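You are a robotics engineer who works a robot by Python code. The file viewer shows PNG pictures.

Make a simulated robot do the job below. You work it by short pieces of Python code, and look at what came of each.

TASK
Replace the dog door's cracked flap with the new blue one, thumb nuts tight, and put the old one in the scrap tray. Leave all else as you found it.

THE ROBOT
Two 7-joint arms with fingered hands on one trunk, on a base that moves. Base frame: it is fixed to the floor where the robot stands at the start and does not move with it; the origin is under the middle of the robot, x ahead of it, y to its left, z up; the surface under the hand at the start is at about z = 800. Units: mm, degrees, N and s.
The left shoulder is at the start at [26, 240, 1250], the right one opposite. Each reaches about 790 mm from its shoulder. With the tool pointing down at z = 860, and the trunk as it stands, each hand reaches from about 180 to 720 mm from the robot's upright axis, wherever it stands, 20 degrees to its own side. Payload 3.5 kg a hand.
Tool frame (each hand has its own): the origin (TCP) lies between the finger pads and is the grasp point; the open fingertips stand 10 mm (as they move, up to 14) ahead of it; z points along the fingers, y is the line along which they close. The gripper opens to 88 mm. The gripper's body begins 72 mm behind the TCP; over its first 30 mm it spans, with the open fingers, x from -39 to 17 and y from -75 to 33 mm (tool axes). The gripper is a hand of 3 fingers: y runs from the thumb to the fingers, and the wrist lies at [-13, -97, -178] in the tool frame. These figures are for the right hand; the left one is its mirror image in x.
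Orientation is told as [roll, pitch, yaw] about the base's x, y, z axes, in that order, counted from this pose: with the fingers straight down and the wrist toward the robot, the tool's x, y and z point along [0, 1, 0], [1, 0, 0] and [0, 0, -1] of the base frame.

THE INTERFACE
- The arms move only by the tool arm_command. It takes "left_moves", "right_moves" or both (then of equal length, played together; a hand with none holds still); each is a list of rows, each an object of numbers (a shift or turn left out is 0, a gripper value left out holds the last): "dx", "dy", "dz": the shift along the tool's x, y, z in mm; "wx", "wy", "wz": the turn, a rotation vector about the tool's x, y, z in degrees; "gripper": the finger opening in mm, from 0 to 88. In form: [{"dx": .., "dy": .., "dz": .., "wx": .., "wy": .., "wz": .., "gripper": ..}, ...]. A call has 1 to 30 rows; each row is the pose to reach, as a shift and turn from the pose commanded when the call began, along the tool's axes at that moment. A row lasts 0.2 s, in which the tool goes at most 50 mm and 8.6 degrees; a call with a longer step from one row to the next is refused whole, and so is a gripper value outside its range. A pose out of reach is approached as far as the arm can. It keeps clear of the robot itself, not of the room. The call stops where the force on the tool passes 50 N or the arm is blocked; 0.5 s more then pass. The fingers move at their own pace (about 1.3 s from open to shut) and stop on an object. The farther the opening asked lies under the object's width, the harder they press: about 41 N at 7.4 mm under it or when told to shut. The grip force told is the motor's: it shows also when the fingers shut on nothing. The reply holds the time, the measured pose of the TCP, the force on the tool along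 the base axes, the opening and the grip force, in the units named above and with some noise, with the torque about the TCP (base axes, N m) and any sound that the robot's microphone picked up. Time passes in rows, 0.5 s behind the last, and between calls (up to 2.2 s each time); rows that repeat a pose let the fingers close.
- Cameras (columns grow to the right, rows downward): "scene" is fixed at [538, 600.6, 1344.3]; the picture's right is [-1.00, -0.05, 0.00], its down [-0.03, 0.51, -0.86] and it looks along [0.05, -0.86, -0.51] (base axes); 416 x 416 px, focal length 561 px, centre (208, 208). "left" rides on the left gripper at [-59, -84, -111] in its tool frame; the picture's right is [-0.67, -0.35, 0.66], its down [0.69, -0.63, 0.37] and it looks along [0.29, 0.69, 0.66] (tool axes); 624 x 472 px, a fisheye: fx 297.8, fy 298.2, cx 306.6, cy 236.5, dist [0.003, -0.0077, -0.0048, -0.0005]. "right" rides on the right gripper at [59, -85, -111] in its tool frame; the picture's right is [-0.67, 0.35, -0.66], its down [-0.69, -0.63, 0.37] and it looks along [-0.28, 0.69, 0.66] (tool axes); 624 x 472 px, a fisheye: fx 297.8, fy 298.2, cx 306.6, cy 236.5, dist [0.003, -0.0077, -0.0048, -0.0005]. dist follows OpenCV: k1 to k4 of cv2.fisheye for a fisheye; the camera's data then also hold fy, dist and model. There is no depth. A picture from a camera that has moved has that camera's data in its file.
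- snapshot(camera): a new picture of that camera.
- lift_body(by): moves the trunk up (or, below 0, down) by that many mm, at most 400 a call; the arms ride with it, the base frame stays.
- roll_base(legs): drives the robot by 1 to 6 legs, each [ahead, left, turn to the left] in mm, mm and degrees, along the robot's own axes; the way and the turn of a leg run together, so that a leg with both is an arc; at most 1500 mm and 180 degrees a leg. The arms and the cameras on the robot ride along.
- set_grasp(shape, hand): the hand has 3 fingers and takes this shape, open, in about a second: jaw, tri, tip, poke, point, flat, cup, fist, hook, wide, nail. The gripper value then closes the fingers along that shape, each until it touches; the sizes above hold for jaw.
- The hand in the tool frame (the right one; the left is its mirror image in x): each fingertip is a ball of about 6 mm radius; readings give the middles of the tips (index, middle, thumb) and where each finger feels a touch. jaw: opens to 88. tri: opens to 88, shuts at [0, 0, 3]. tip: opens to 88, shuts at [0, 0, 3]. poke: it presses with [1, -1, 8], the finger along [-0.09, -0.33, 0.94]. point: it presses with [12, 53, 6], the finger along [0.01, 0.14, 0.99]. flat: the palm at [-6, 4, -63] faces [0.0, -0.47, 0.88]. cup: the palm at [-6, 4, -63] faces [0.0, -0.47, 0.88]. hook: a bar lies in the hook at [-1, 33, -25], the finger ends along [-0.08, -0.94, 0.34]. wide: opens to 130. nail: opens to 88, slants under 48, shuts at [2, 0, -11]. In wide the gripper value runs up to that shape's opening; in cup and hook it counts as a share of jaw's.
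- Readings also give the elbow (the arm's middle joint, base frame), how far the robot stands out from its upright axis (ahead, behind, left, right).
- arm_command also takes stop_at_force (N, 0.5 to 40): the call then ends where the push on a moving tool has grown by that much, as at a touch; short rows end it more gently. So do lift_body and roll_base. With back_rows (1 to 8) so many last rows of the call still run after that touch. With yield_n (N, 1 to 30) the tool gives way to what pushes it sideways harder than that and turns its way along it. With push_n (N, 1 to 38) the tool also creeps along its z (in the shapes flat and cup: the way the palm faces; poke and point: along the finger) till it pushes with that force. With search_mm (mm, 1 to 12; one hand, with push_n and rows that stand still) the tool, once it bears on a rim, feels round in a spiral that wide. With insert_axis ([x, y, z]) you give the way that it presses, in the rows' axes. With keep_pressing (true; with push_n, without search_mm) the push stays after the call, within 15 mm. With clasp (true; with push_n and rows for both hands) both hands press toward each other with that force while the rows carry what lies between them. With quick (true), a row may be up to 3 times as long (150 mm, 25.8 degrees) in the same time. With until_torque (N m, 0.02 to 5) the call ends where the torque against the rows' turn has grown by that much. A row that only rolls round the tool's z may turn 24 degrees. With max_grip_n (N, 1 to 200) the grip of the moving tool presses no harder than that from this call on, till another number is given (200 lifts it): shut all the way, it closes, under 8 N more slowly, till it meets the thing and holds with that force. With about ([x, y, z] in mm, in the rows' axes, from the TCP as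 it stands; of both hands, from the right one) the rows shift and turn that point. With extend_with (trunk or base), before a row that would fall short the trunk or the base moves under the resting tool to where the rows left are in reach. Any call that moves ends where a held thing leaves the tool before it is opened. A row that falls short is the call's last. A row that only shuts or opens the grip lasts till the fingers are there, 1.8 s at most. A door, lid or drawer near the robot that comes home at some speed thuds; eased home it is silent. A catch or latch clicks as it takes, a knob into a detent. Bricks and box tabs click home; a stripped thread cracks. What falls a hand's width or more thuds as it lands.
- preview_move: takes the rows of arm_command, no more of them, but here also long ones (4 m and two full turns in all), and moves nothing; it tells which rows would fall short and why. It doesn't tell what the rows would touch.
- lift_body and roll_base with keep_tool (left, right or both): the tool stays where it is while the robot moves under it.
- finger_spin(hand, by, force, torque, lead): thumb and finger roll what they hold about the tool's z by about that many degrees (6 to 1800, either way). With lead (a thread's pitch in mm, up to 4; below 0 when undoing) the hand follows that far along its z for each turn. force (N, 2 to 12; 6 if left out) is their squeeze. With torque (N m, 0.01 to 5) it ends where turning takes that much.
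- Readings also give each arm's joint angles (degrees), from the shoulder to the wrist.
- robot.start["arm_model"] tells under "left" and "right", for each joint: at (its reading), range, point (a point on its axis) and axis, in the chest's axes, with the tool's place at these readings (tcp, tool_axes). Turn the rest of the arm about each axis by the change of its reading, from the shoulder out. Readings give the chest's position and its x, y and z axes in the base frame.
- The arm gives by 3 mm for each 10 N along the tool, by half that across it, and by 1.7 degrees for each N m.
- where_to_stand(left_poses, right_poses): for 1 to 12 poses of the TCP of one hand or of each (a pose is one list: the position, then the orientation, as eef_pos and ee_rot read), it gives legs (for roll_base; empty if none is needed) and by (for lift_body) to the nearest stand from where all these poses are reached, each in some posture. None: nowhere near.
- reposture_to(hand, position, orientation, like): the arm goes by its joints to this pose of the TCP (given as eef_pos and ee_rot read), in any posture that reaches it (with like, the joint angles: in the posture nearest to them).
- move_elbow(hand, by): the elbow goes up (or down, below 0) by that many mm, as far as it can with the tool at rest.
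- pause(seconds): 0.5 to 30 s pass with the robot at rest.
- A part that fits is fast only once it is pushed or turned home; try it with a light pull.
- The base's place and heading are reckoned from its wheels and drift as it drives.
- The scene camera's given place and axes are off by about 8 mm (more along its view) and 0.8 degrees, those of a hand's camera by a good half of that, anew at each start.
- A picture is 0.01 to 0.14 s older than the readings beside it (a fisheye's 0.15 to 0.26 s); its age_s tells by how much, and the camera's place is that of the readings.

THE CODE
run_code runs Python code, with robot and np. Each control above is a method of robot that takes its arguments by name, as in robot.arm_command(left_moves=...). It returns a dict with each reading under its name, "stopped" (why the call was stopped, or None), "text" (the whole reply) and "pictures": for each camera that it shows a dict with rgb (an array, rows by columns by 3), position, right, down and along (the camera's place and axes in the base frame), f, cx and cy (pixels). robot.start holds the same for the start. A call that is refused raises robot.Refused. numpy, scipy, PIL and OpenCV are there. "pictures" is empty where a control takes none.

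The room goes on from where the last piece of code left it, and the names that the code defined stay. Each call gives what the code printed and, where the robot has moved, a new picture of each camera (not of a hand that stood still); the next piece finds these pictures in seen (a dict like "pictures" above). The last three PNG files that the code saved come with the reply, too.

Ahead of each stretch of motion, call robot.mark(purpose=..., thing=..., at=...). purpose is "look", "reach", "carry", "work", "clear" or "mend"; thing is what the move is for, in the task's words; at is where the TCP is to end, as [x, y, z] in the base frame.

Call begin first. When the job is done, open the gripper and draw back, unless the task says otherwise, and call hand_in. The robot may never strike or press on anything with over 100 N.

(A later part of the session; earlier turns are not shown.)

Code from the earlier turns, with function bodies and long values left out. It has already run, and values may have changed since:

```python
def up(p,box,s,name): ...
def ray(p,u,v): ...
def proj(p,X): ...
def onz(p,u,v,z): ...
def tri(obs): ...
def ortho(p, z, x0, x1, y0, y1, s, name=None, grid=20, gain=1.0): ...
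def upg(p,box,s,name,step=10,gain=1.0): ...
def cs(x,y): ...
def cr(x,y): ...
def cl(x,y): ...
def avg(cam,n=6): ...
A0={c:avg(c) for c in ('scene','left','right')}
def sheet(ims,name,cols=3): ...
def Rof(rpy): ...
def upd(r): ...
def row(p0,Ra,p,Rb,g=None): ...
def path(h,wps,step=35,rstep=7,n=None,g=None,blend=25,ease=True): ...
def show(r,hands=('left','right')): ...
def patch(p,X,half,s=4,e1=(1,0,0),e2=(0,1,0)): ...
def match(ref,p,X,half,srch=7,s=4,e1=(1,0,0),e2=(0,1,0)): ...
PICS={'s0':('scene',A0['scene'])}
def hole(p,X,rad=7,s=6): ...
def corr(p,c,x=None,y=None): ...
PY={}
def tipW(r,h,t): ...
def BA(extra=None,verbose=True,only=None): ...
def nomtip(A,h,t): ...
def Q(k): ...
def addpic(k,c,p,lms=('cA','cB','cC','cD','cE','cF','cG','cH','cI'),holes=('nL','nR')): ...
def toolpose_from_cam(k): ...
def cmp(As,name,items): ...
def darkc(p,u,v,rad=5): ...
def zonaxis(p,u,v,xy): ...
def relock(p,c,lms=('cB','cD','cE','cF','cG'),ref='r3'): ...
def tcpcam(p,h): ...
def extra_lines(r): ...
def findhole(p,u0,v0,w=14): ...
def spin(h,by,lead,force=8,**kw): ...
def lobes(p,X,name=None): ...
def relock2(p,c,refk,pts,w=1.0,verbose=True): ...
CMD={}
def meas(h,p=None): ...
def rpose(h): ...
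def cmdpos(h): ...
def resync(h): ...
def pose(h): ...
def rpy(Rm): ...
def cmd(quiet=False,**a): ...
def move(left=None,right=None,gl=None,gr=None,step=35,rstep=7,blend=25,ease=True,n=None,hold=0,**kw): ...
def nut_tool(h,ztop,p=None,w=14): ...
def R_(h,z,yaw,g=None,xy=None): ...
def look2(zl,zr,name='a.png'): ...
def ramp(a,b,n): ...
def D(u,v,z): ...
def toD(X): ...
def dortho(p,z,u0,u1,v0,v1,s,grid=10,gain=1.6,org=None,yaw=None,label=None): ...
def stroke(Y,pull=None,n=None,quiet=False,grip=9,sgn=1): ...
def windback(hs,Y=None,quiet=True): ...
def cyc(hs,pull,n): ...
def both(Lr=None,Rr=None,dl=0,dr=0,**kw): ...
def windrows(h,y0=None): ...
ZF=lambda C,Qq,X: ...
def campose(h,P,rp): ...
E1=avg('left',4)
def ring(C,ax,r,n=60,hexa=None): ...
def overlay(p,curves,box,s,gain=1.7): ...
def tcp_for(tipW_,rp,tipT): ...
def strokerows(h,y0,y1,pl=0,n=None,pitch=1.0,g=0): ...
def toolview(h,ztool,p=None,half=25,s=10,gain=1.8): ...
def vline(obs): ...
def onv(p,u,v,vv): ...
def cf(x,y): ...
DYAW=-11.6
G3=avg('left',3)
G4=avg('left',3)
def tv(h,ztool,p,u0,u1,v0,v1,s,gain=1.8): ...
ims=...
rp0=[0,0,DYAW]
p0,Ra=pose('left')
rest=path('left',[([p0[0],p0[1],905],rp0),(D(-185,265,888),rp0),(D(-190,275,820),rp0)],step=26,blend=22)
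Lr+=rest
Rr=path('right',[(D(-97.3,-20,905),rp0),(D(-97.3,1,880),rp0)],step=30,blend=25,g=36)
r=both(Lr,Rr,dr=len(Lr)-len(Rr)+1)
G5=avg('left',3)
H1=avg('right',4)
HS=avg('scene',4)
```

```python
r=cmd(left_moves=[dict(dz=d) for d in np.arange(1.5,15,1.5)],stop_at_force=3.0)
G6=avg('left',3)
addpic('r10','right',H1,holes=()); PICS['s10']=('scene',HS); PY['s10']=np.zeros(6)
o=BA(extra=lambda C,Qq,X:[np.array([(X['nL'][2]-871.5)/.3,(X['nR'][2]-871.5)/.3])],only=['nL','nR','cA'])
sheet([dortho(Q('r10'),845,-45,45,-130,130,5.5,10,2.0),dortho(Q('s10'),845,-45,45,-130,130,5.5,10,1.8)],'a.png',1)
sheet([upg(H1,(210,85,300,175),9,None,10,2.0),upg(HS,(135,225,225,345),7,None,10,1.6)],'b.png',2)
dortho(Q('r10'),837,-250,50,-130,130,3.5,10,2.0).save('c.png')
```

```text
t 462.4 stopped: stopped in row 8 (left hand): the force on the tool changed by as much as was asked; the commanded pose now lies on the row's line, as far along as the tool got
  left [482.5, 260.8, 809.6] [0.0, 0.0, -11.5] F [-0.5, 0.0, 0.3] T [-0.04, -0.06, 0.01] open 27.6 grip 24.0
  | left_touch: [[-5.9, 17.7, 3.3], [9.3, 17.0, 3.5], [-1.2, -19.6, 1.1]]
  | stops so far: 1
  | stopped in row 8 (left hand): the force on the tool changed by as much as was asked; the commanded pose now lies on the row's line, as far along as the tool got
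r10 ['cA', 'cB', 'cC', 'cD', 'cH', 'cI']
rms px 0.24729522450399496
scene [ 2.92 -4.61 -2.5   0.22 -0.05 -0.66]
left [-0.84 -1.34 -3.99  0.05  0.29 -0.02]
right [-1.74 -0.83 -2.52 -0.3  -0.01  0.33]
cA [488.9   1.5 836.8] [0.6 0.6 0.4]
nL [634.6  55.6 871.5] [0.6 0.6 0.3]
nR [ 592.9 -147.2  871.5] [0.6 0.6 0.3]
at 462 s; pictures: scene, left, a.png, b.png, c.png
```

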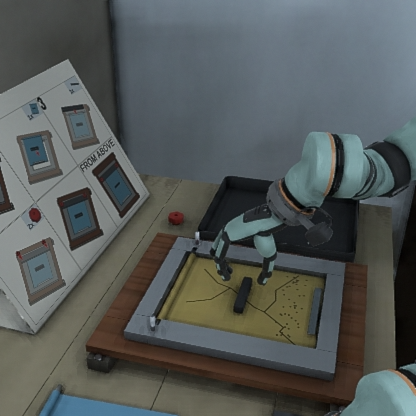

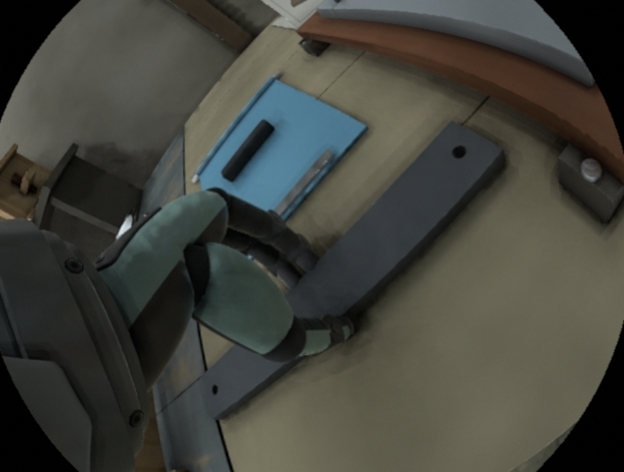

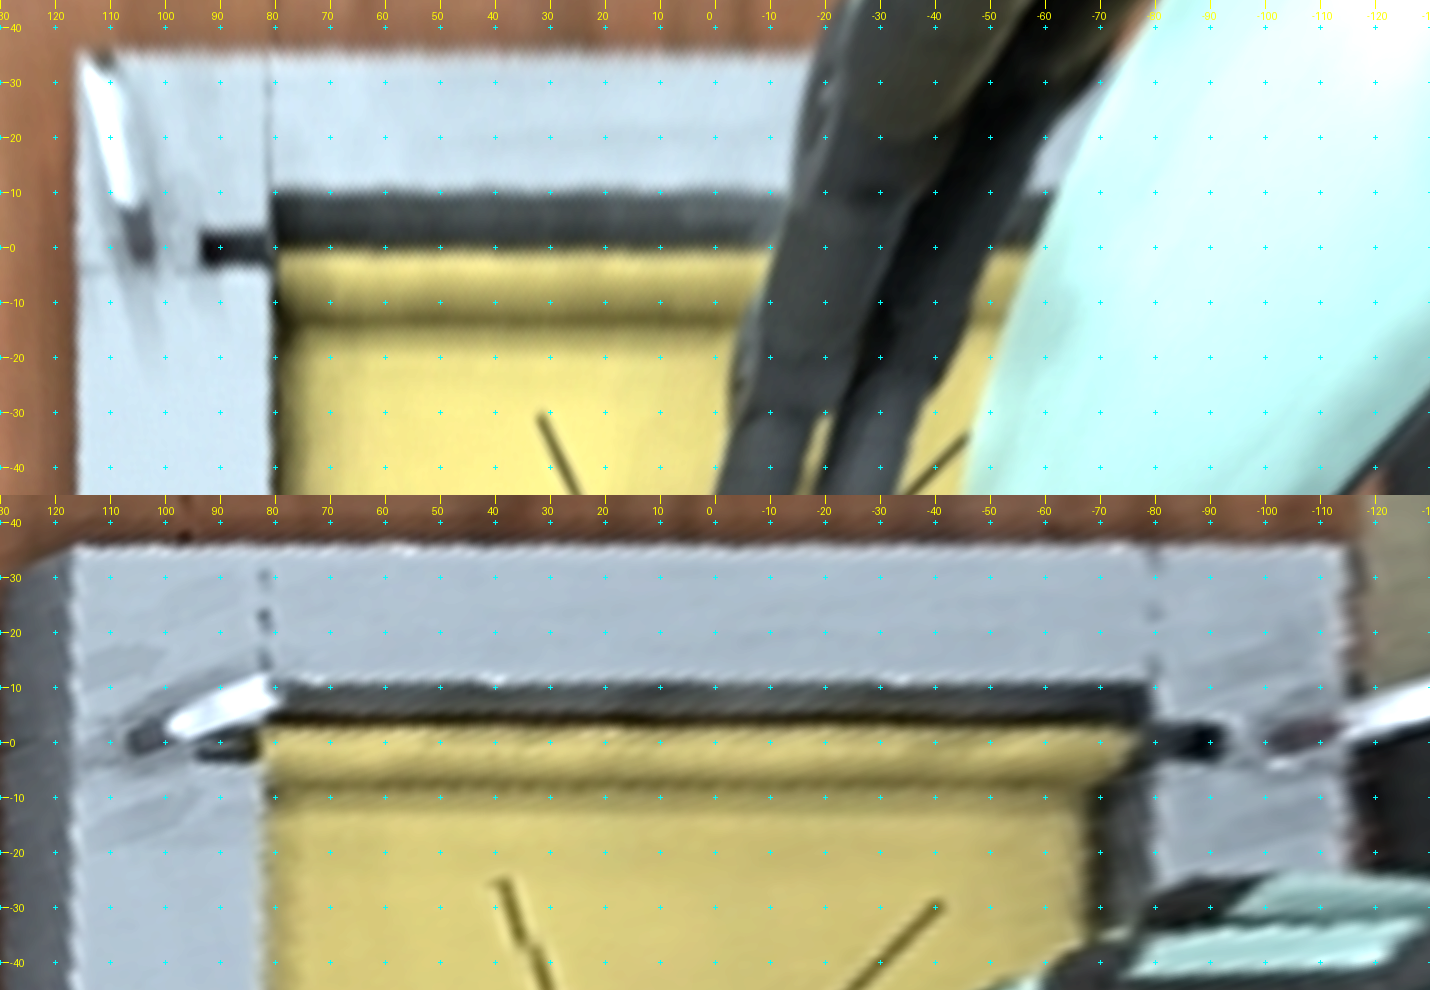

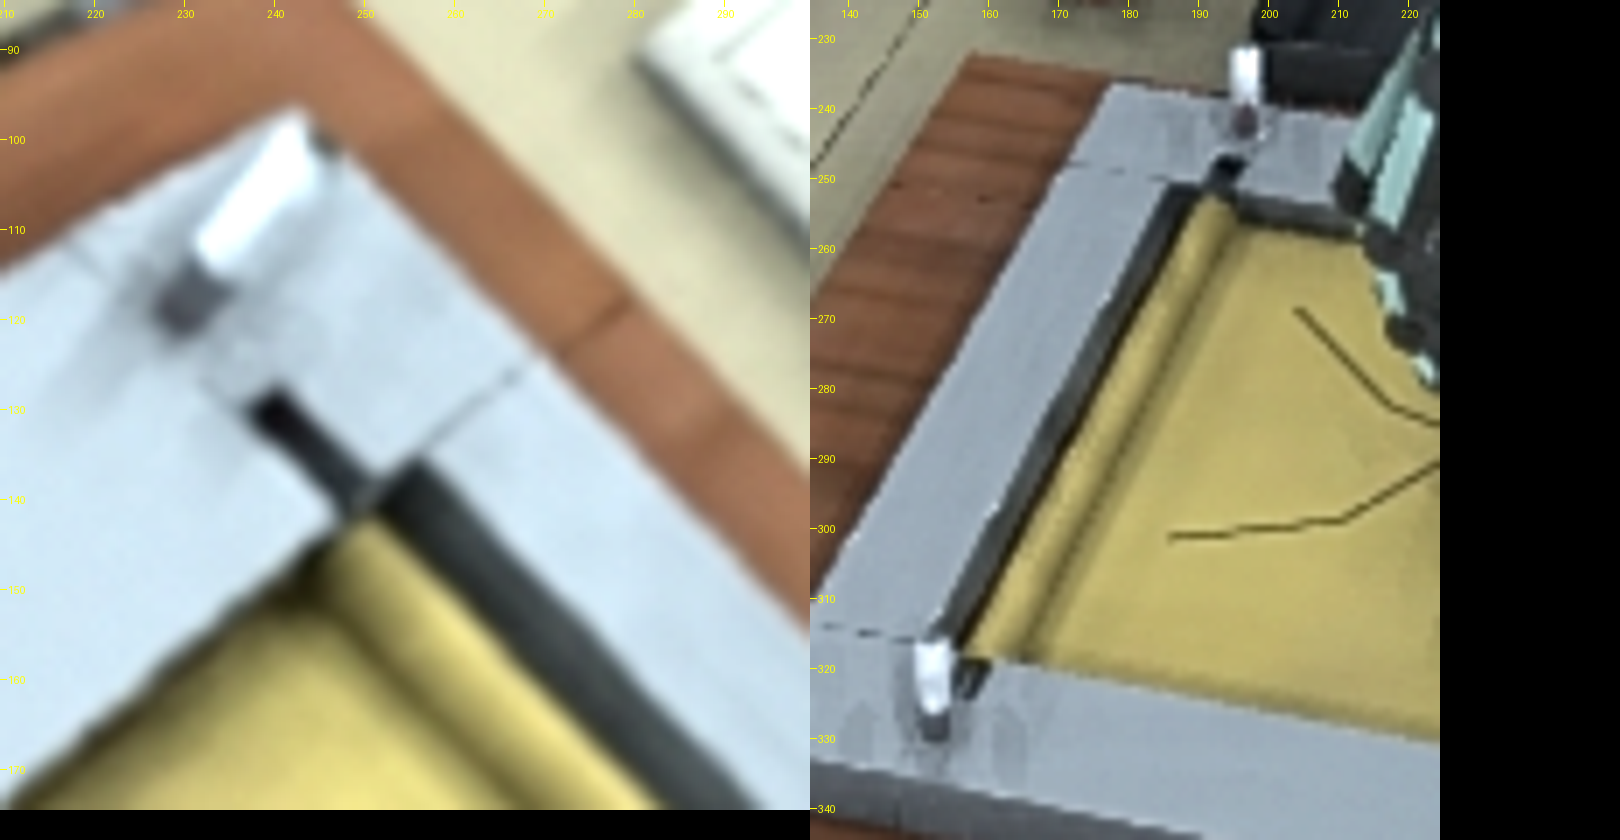

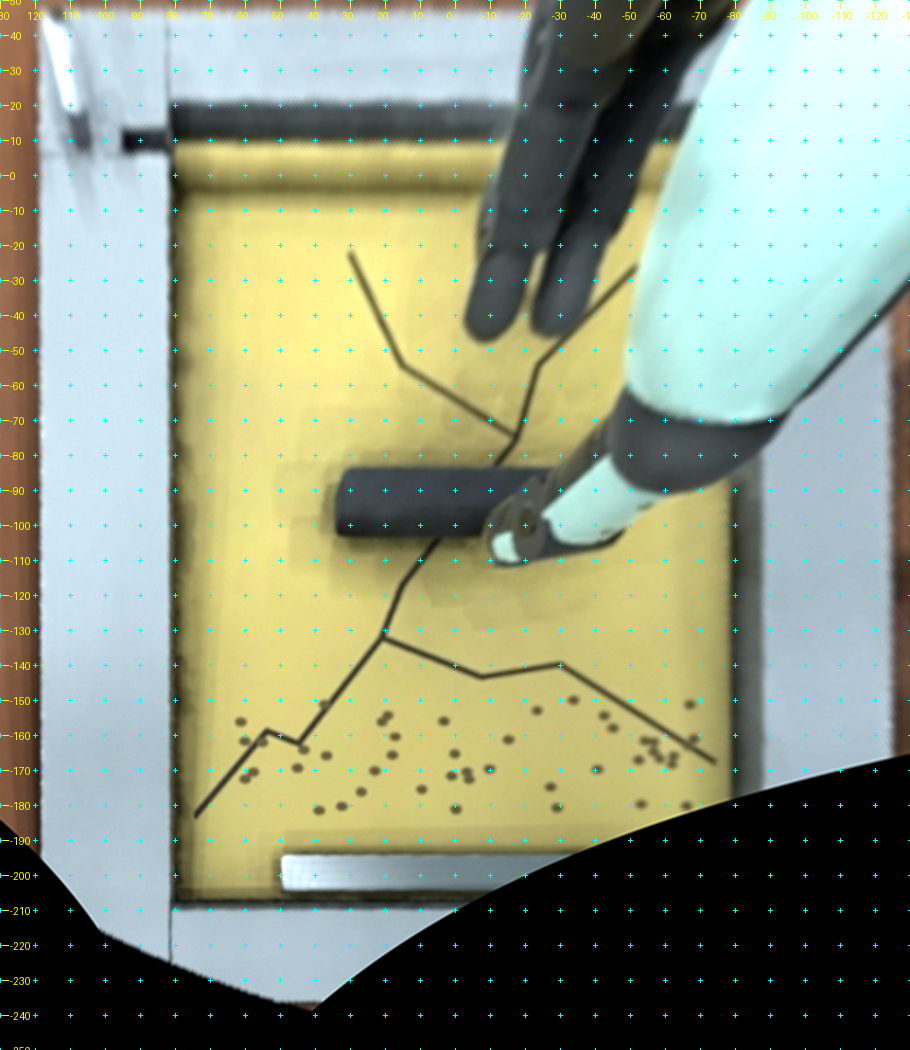

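```python
BARPOS=pose('left')
views={'r10':Q('r10'),'r1':Q('r1'),'l7':Q('l7'),'G5':corr(G5,'left'),'E1':corr(E1,'left'),'l9':Q('l9')}
BO=[659.5,231]; BY=-8.0
sheet([dortho(p,802.5,-125,125,-105,105,2.6,20,1.6,org=BO,yaw=BY,label=k) for k,p in views.items()],'a.png',3)
sheet([dortho(p,815,-25,25,-55,55,5,10,1.9,org=BO,yaw=BY,label=k) for k,p in views.items()],'b.png',3)
```

```text
at 462 s; pictures: scene, a.png, b.png
```

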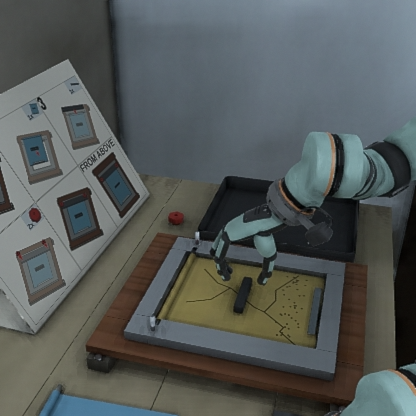

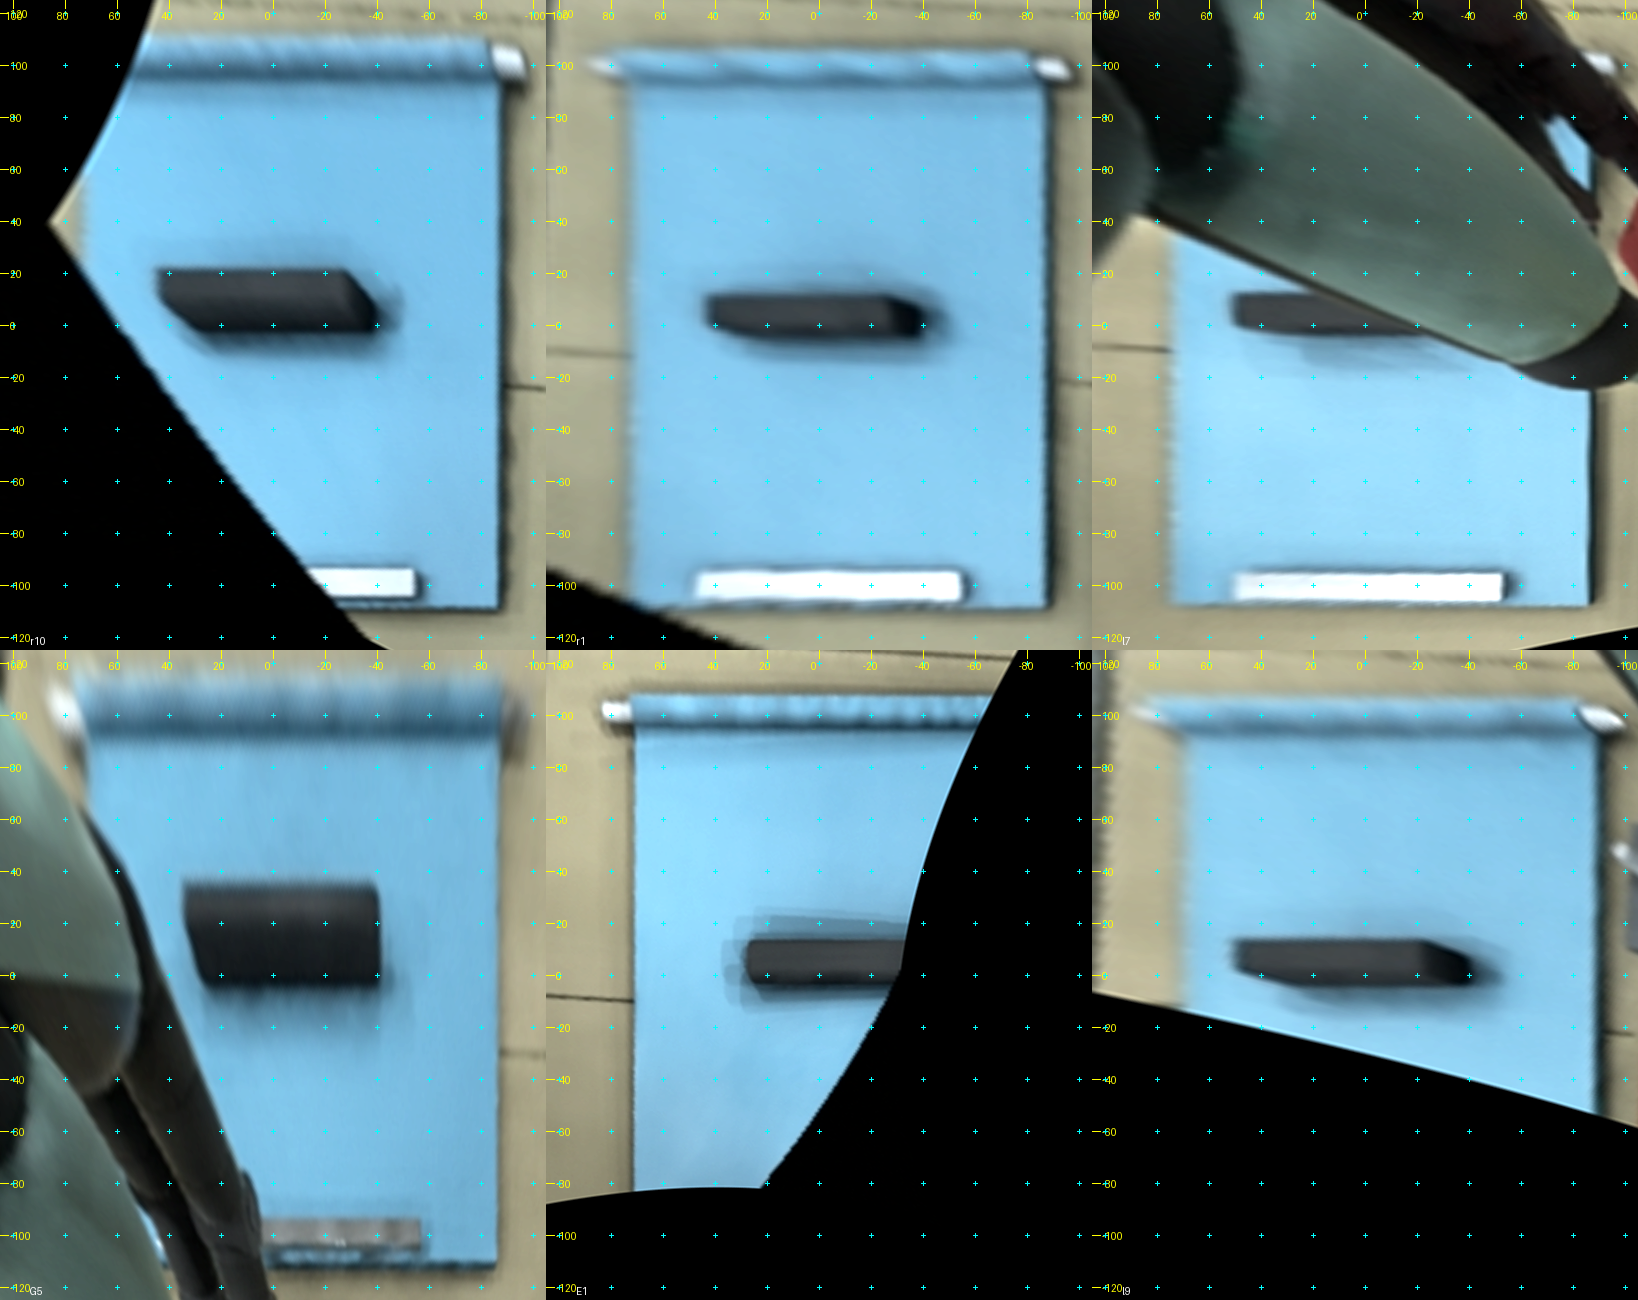

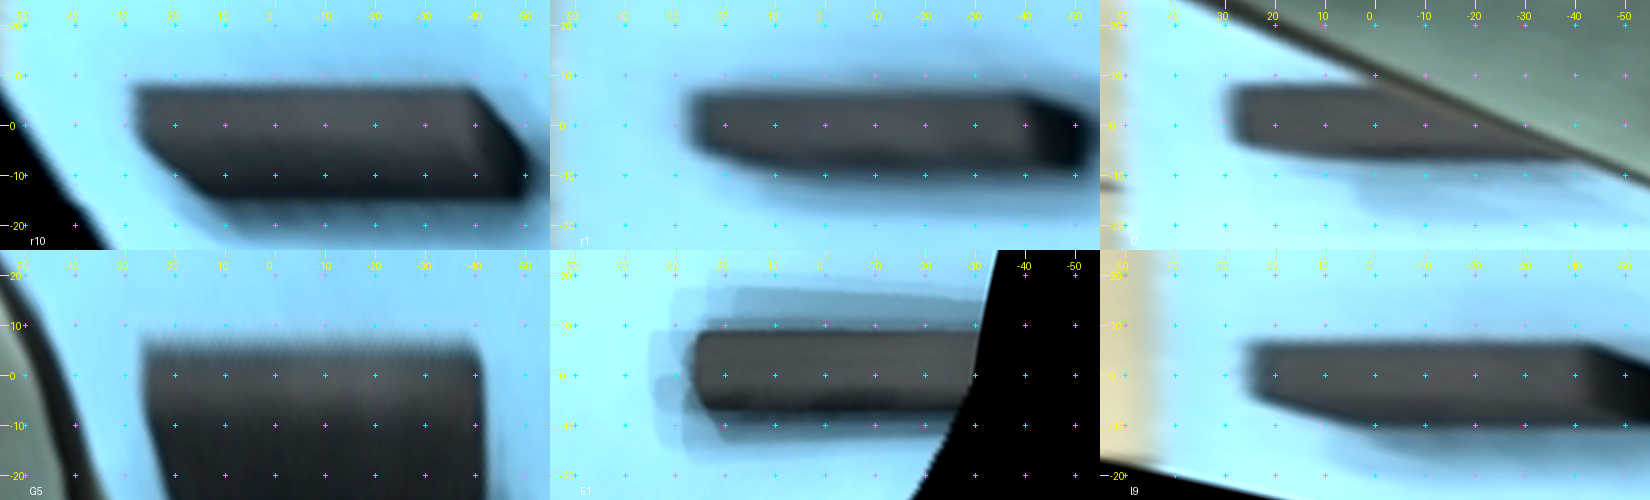

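```python
BH=np.array([660.5,223.5]); rpb=[0,0,-8.0]
robot.mark(purpose='reach',thing='cracked flap',at=D(-97.3,1,848).round().tolist())
pl=pose('left')[0]; print(pl)
Lr=[dict(gripper=46),dict(gripper=46,dz=-0.01),dict(dz=-5,gripper=46)]
Lr+=[w for w in path('left',[(pl+[0,0,50],rp0),([BH[0],BH[1]-1,862],rpb),([BH[0],BH[1]-1,832],rpb)],step=28,blend=25,g=38) if w['dz']<-7]
Rr=path('right',[(D(-97.6,1,848.3),rp0)],step=7,g=32); Rr+=[Rr[-1]]*2; Rr+=[dict(Rr[-1],gripper=0.)]*3
r=both(Lr,Rr,dr=2,max_grip_n=28); print(r['right_fingertips'],r['left_elbow'])
H2=avg('right',3); G7=avg('left',4)
sheet([dortho(corr(G7,'left'),815,-25,25,-55,55,6,10,1.9,org=BH,yaw=-8),dortho(corr(H2,'right'),849.5,-122,-72,-55,55,6,10,1.9)],'a.png',2)
```

```text
[482.9234074  261.01292401 810.16666667]
t 466.9 stopped: None
  left [659.1, 221.3, 831.1] [0.1, 0.0, -8.0] F [0.1, 1.0, 0.1] T [0.02, 0.0, 0.0] open 38.4 grip 0.0
  right [518.2, -26.3, 848.2] [-0.2, -0.1, -11.8] F [2.3, -0.1, -0.4] T [0.0, 0.0, -0.03] open 12.0 grip 28.1
  | right_touch: [[4.6, 6.8, 3.0], [-9.0, 7.0, 3.8], [0.6, -7.9, 2.1]]
  | stops so far: 1
[[5.3, 9.9, 2.9], [-8.6, 11.4, 2.2], [0.7, -10.8, 1.9]] [296.2, 356.1, 988.4]
at 467 s; pictures: scene, right, left, a.png
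```

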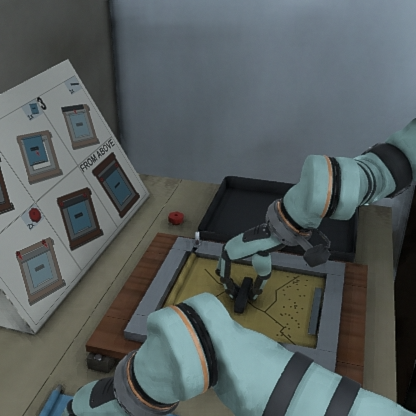

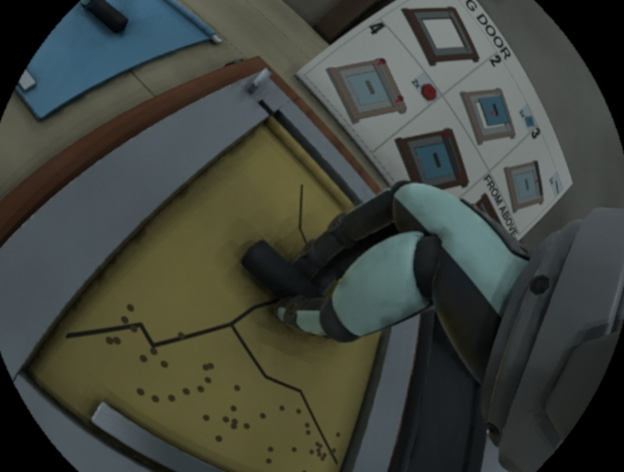

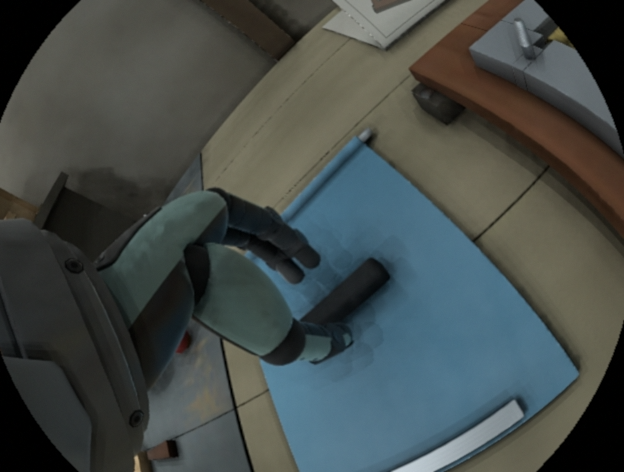

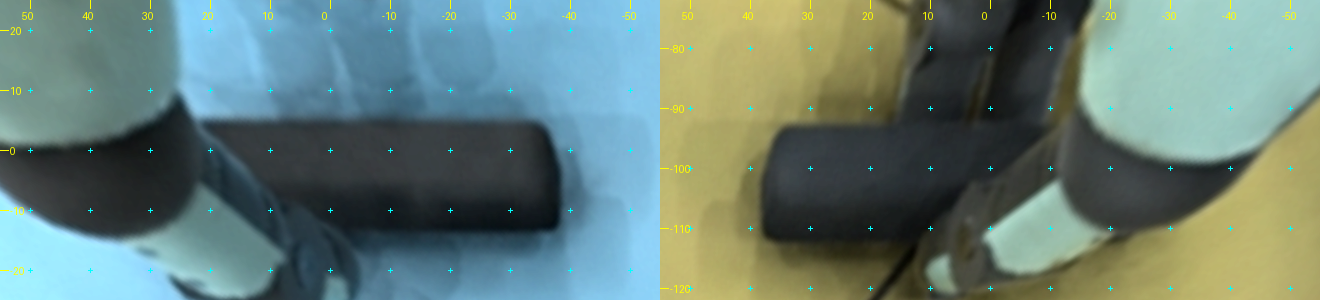

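```python
TRAYT=D(-108,-273,0)
robot.mark(purpose='carry',thing='cracked flap',at=[TRAYT[0],TRAYT[1],818])
Rr=[dict(dz=-d) for d in (1.5,3.5,6,9,12,16,20,20,20)]
Lr=path('left',[([BH[0],BH[1]-1,813.6],rpb)],n=4,g=32); Lr+=[Lr[-1]]*2+[dict(Lr[-1],gripper=0.)]*3
r=both(Lr,Rr,max_grip_n=28,stop_at_force=14); print(r['right_fingertips'],r['left_fingertips'])
```

```text
t 469.2 stopped: None
  left [661.0, 222.5, 815.3] [0.1, -0.2, -7.8] F [0.74, 0.05, 3.29] T [-0.03, -0.05, -0.02] open 8.2 grip 9.9
  right [518.9, -25.2, 867.6] [-0.1, 0.0, -11.7] F [-0.02, 0.04, -1.68] T [-0.03, 0.0, 0.01] open 8.2 grip 28.3
  | left_touch: [[-8.3, 8.7, 8.0], [9.2, 5.3, 4.1], [-0.3, -8.3, 2.7]]
  | right_touch: [[6.7, 6.8, 2.9], [-8.0, 7.2, 3.4], [1.6, -7.5, 2.0]]
  | stops so far: 1
[[5.9, 9.5, 2.5], [-8.0, 11.2, 3.1], [0.1, -10.8, 2.2]] [[-6.9, 10.0, 4.4], [9.1, 10.2, 3.6], [-0.1, -14.5, 2.9]]
at 469 s; pictures: scene, right, left
```

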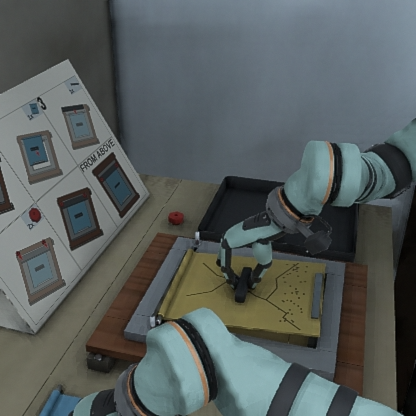

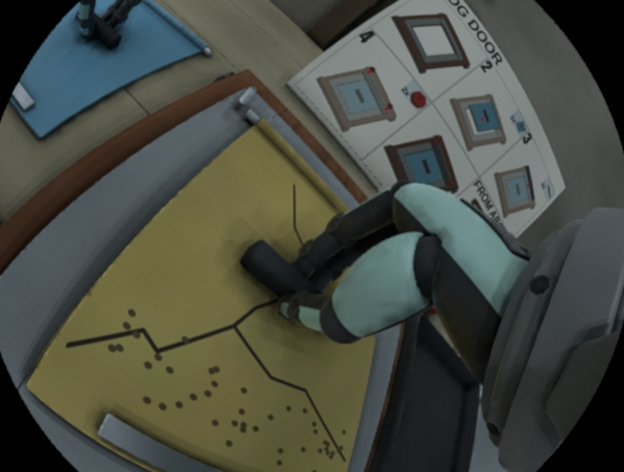

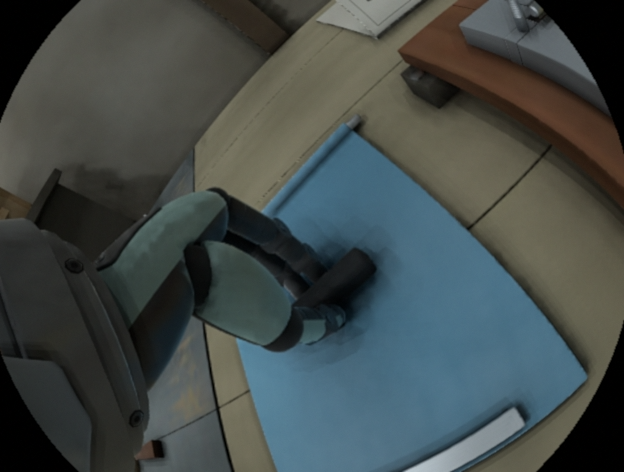

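```python
pr=pose('right')[0]
r=move(right=[([pr[0],pr[1],903],rp0),(D(-111,-272,900),rp0),(D(-111,-272,866),rp0)],step=26,blend=24)
print(r['right_elbow'],toD(r['right_elbow']),r['left_gripper_force'],r['left_fingertips'],r['left_ft_force'])
H3=avg('right',3); dortho(corr(H3,'right'),840,-270,40,-400,-150,3.5,20,2.2).save('a.png')
```

```text
t 472.7 stopped: stopped in row 15 (right hand): the arm was blocked (forearm on something outside); the commanded pose is now the measured one
  right [454.9, -263.3, 901.2] [0.0, 0.0, -11.9] F [-0.1, -0.9, -1.6] T [0.02, 0.01, -0.02] open 8.3 grip 28.4
  | left_touch: [[-4.4, 5.0, 4.0], [9.8, 5.7, 3.0], [-0.5, -8.4, 2.1]]
  | right_touch: [[5.7, 6.6, 2.6], [-9.9, 6.0, 2.1], [2.3, -6.5, 2.6]]
  | the right forearm leant on something, up to 28 N
  | stops so far: 2
  | stopped in row 15 (right hand): the arm was blocked (forearm on something outside); the commanded pose is now the measured one
[172.1, -427.6, 935.1] [-355.6 -462.8  935.1] 28.0 [[-5.0, 8.2, 3.0], [9.9, 9.1, 3.5], [0.4, -12.4, 1.9]] [-0.3, 1.2, 0.5]
at 473 s; pictures: scene, right, a.png
```

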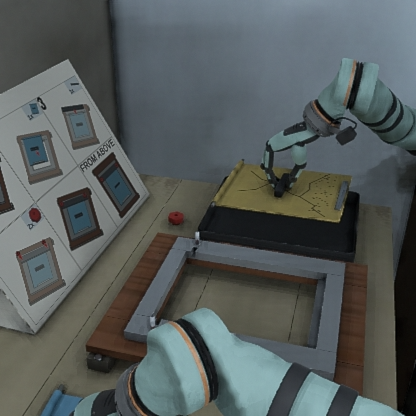

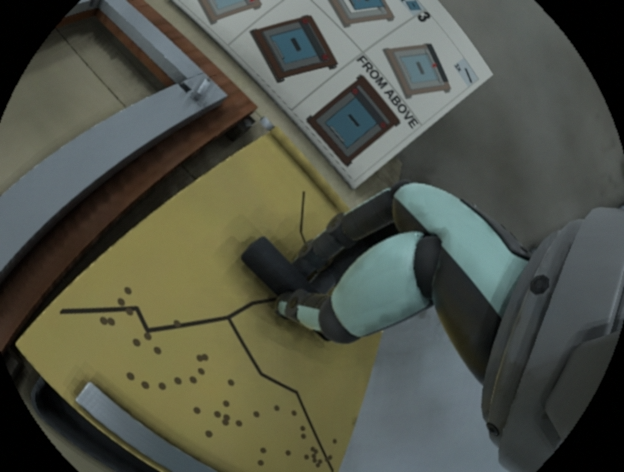

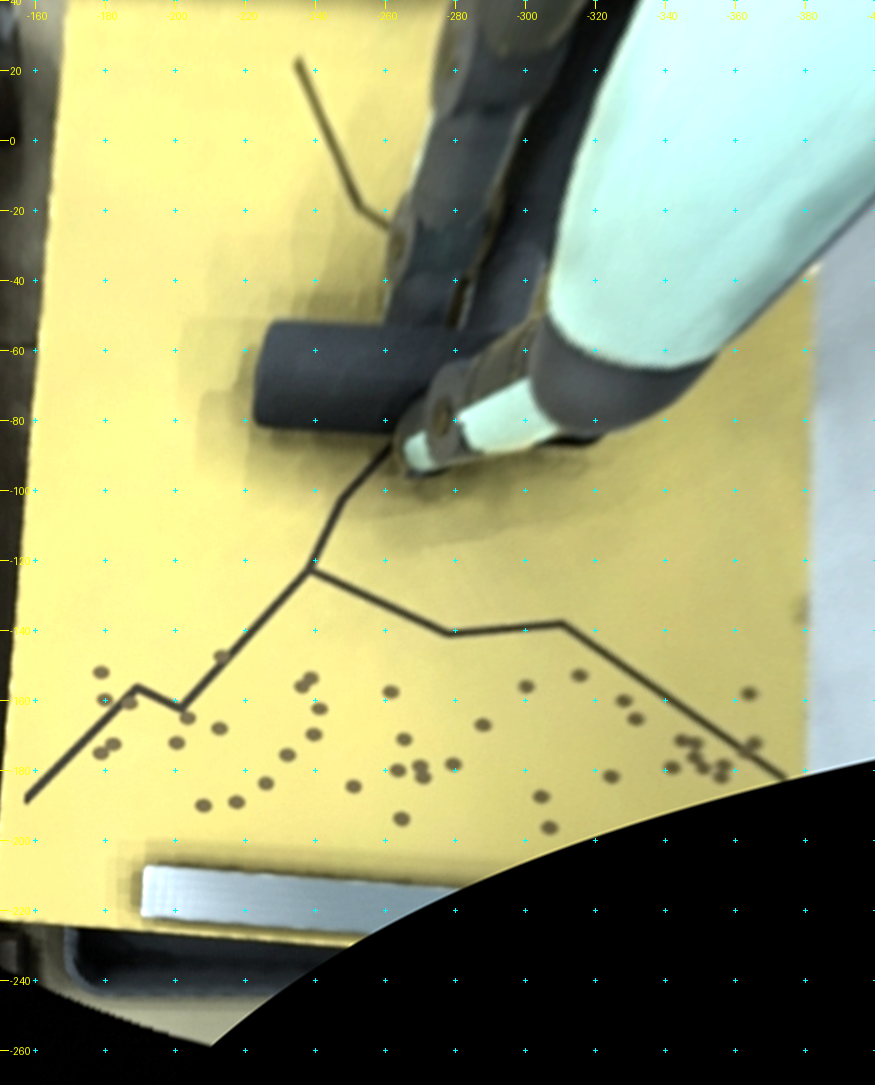

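```python
def az(p,u,v): d=ray(p,u,v); return np.degrees(np.arctan2(d[1],d[0])),np.degrees(np.arcsin(d[2]))
for k,uvs in (('s0',[(110,10),(115,80),(119,135)]),('r0',[(400,334),(436,326)]),('l1',[(415,38),(402,20)])):
    print(k,Q(k)['position'].round(),[np.round(az(Q(k),*uv),1) for uv in uvs])
HS2=avg('scene',5)
sheet([upg(Q('r4'),(380,180,560,472),3,None,20,1.8),upg(Q('r9'),(300,200,560,472),3,None,20,1.8),upg(H3,(300,200,560,472),3,None,20,1.8)],'a.png',3)
sheet([upg(A0['scene'],(300,60,416,416),3,None,20,2.2),upg(HS2,(300,60,416,416),3,None,20,2.2),upg(A0['right'],(0,330,330,472),3,None,20,2.2)],'b.png',3)
upg(G6,(400,0,624,472),2,'c.png',20,2)
```

```text
s0 [ 535.  600. 1350.] [array([-77.1, -10.8]), array([-77.1, -17.3]), array([-77.1, -22.7])]
r0 [ 288. -157. 1082.] [array([-52.3, -30.9]), array([-52.4, -24. ])]
l1 [ 534.   70. 1121.] [array([-70.5, -28.5]), array([-70.3, -24.6])]
at 473 s; pictures: c.png
```

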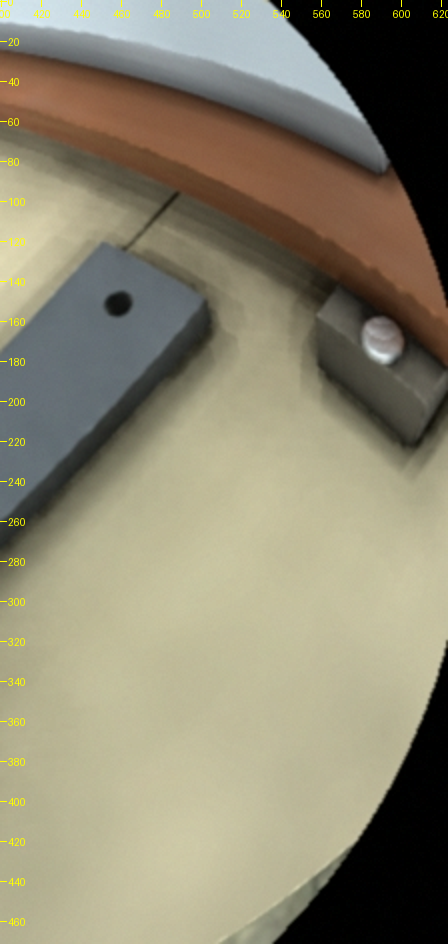

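View /workdir/runs/start0/a.png

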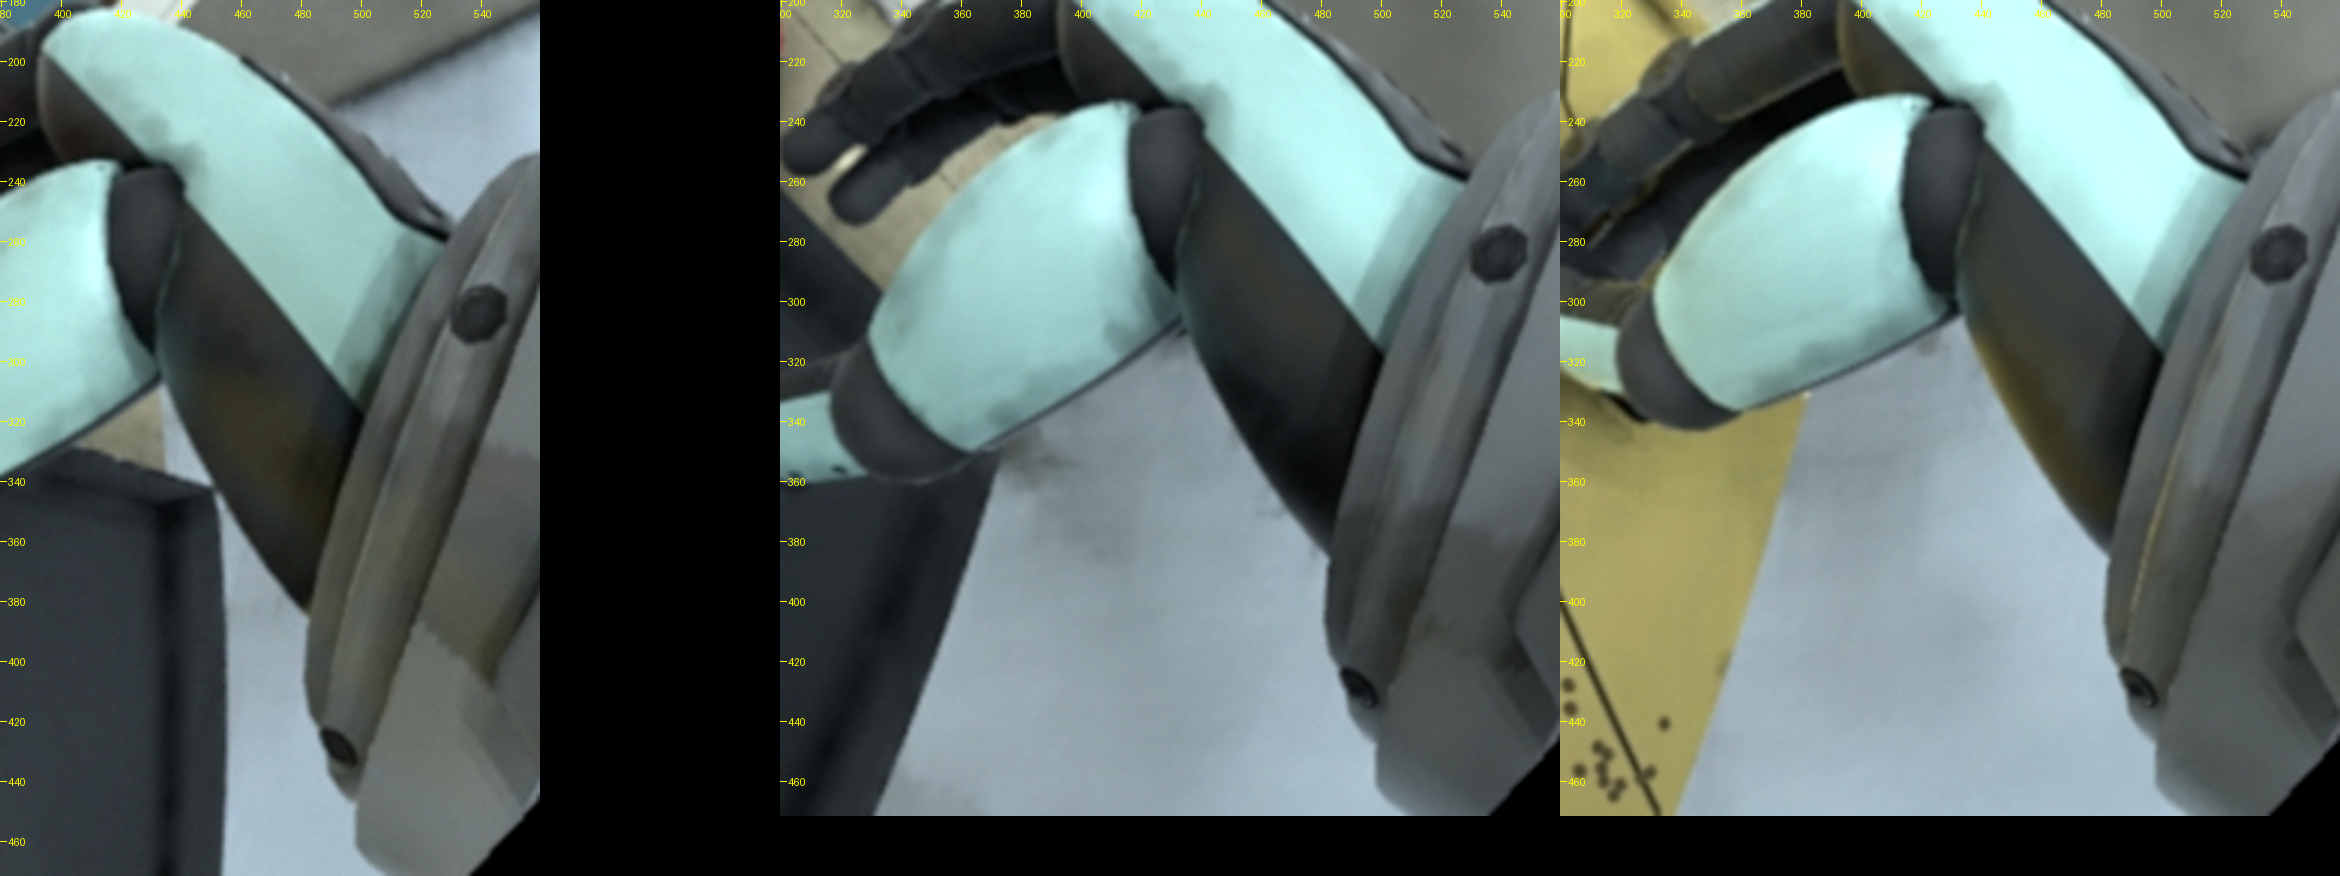

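View /workdir/runs/start0/b.png

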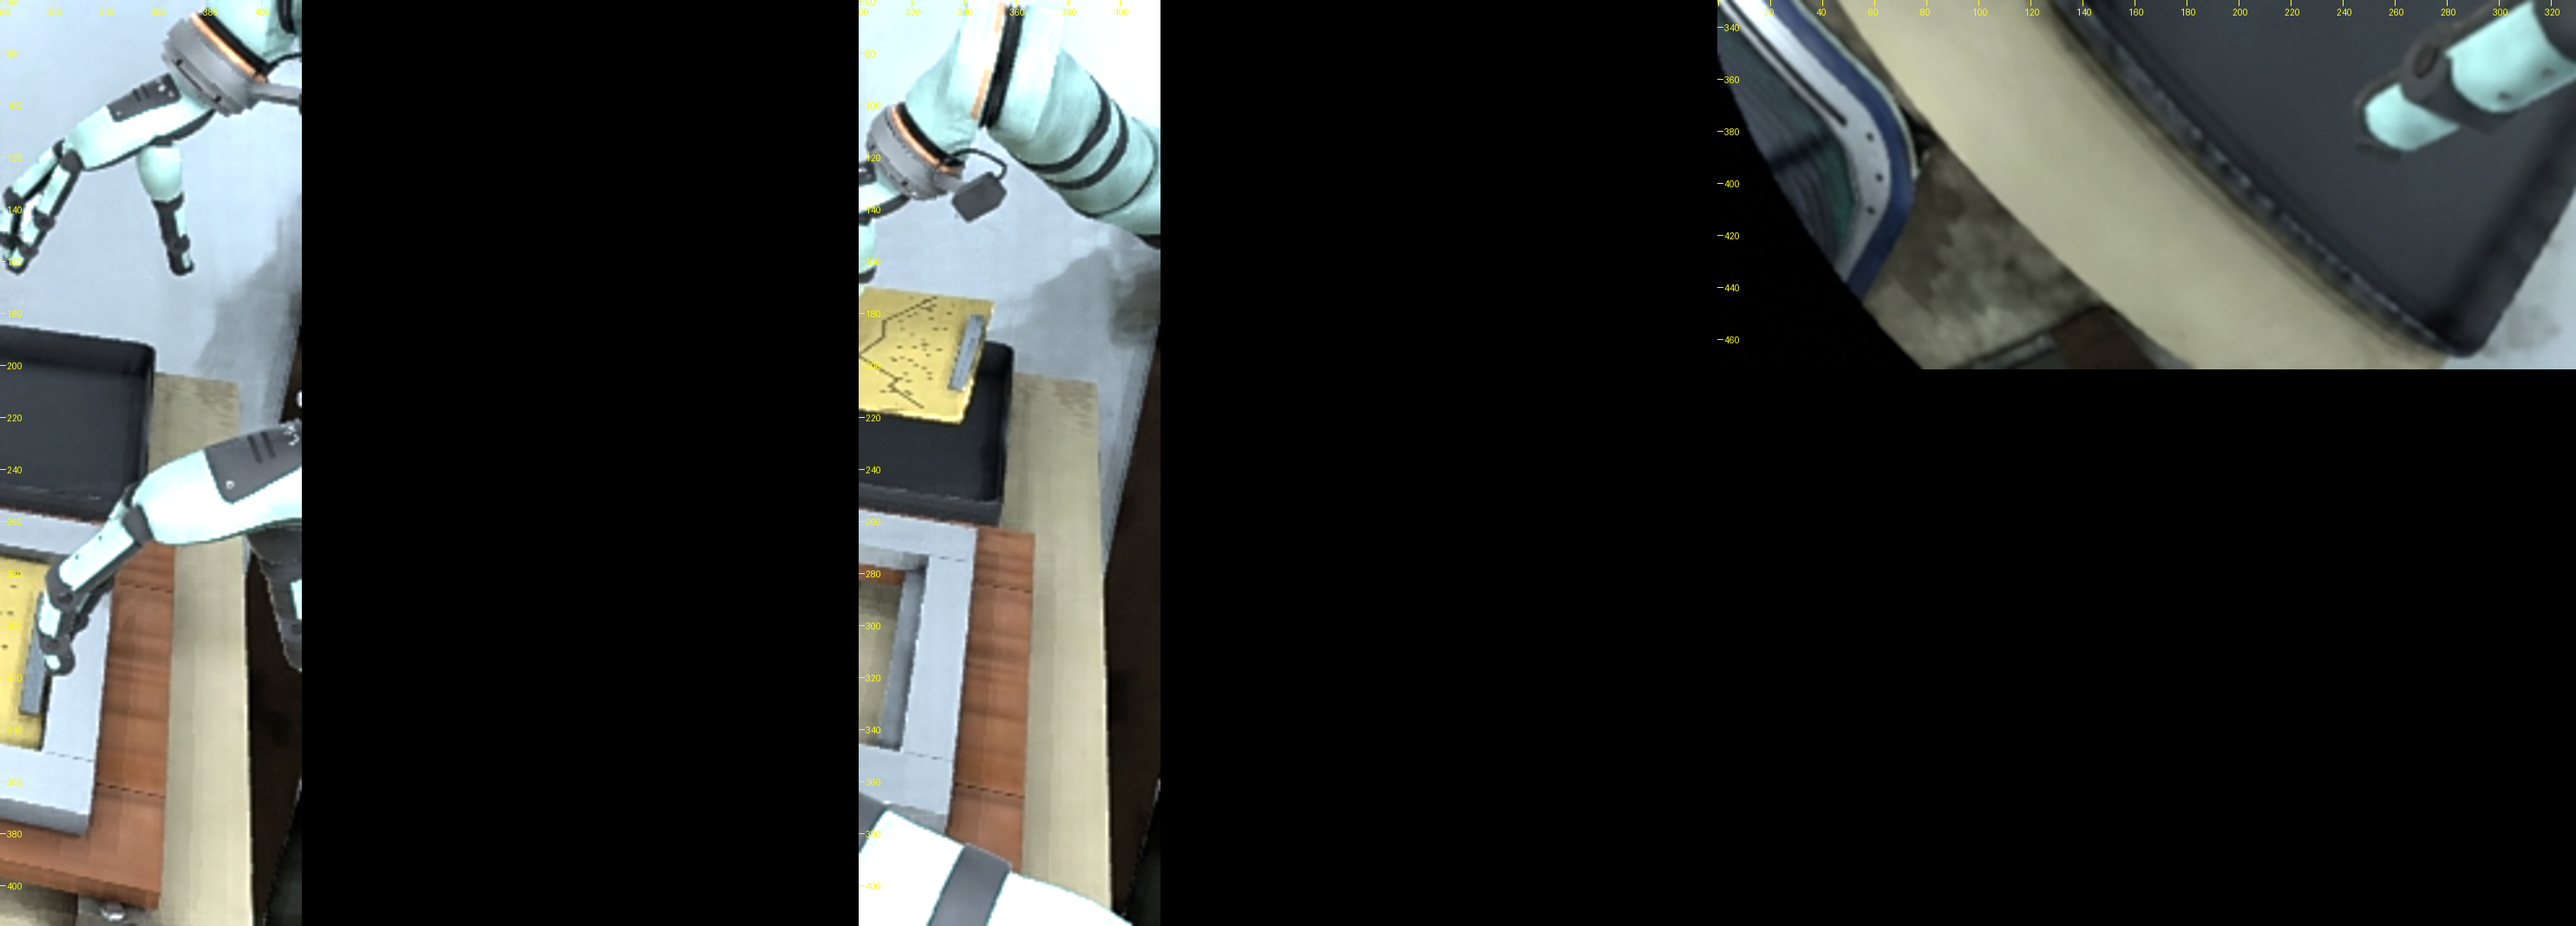

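```python
w=vline([(Q('s0'),404,232),(Q('s0'),412,195),(Q('r0'),172,467)]); print('near edge',w)
robot.mark(purpose='mend',thing='right elbow',at=[455,-263,901])
r=upd(robot.move_elbow(hand='right',by=-75)); show(r,['right']); print(r['right_elbow'],toD(r['right_elbow']),r['right_joint angles'])
CMD['right']=None
```

```text
near edge [ -124.51318825 -1270.29840227]
t 473.8 stopped: None
  right [455.0, -262.9, 901.2] [0.1, 0.0, -11.6] F [-0.3, 0.3, -2.2] T [0.01, 0.03, 0.01] open 7.4 grip 27.9
  | left_touch: [[-6.0, 5.5, 3.9], [10.6, 6.4, 3.0], [0.6, -7.7, 2.4]]
  | right_touch: [[5.9, 6.0, 3.6], [-10.0, 6.7, 2.7], [-0.6, -7.9, 1.7]]
  | stops so far: 2
[165.6, -278.2, 864.6] [-392.2 -317.7  864.6] [23.0, 8.8, 6.5, 129.5, 53.0, -138.7, 65.4]
at 474 s; pictures: scene
```

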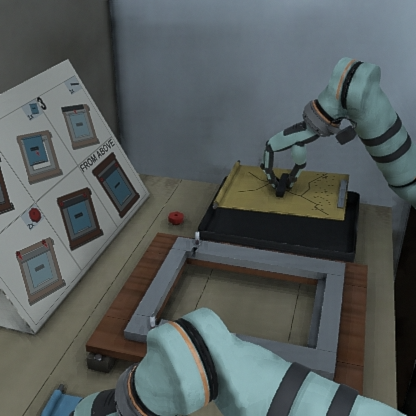

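```python
robot.mark(purpose='carry',thing='cracked flap',at=[TRAYT[0],TRAYT[1],818])
r=move(right=[(D(-111,-270,890),rp0),(D(-111,-272,862),rp0)],step=16,blend=15); print(r['right_elbow'])
H4=avg('right',3); HS3=avg('scene',3)
P,Rt=tcpcam(H4,'right')
sheet([dortho(corr(H4,'right'),P[2]-11.5,-270,40,-400,-150,3,20,2.2),dortho(corr(H4,'right'),830,-270,40,-400,-150,3,20,2.2)],'a.png',2)
sheet([dortho(corr(HS3,'scene'),P[2]-11.5,-270,40,-400,-150,3,20,2.2),dortho(corr(HS3,'scene'),830,-270,40,-400,-150,3,20,2.2)],'b.png',2)
```

```text
t 476.0 stopped: None
  right [450.7, -290.6, 862.1] [-0.1, 0.1, -11.8] F [0.5, -0.2, -2.2] T [0.0, 0.02, 0.02] open 6.8 grip 28.0
  | left_touch: [[-4.7, 6.3, 3.5], [9.9, 6.3, 2.5], [0.0, -8.1, 2.1]]
  | right_touch: [[5.6, 4.6, 3.1], [-10.3, 6.5, 2.4], [0.2, -7.6, 2.1]]
  | stops so far: 2
[125.4, -317.6, 862.8]
at 476 s; pictures: scene, right, a.png, b.png
```

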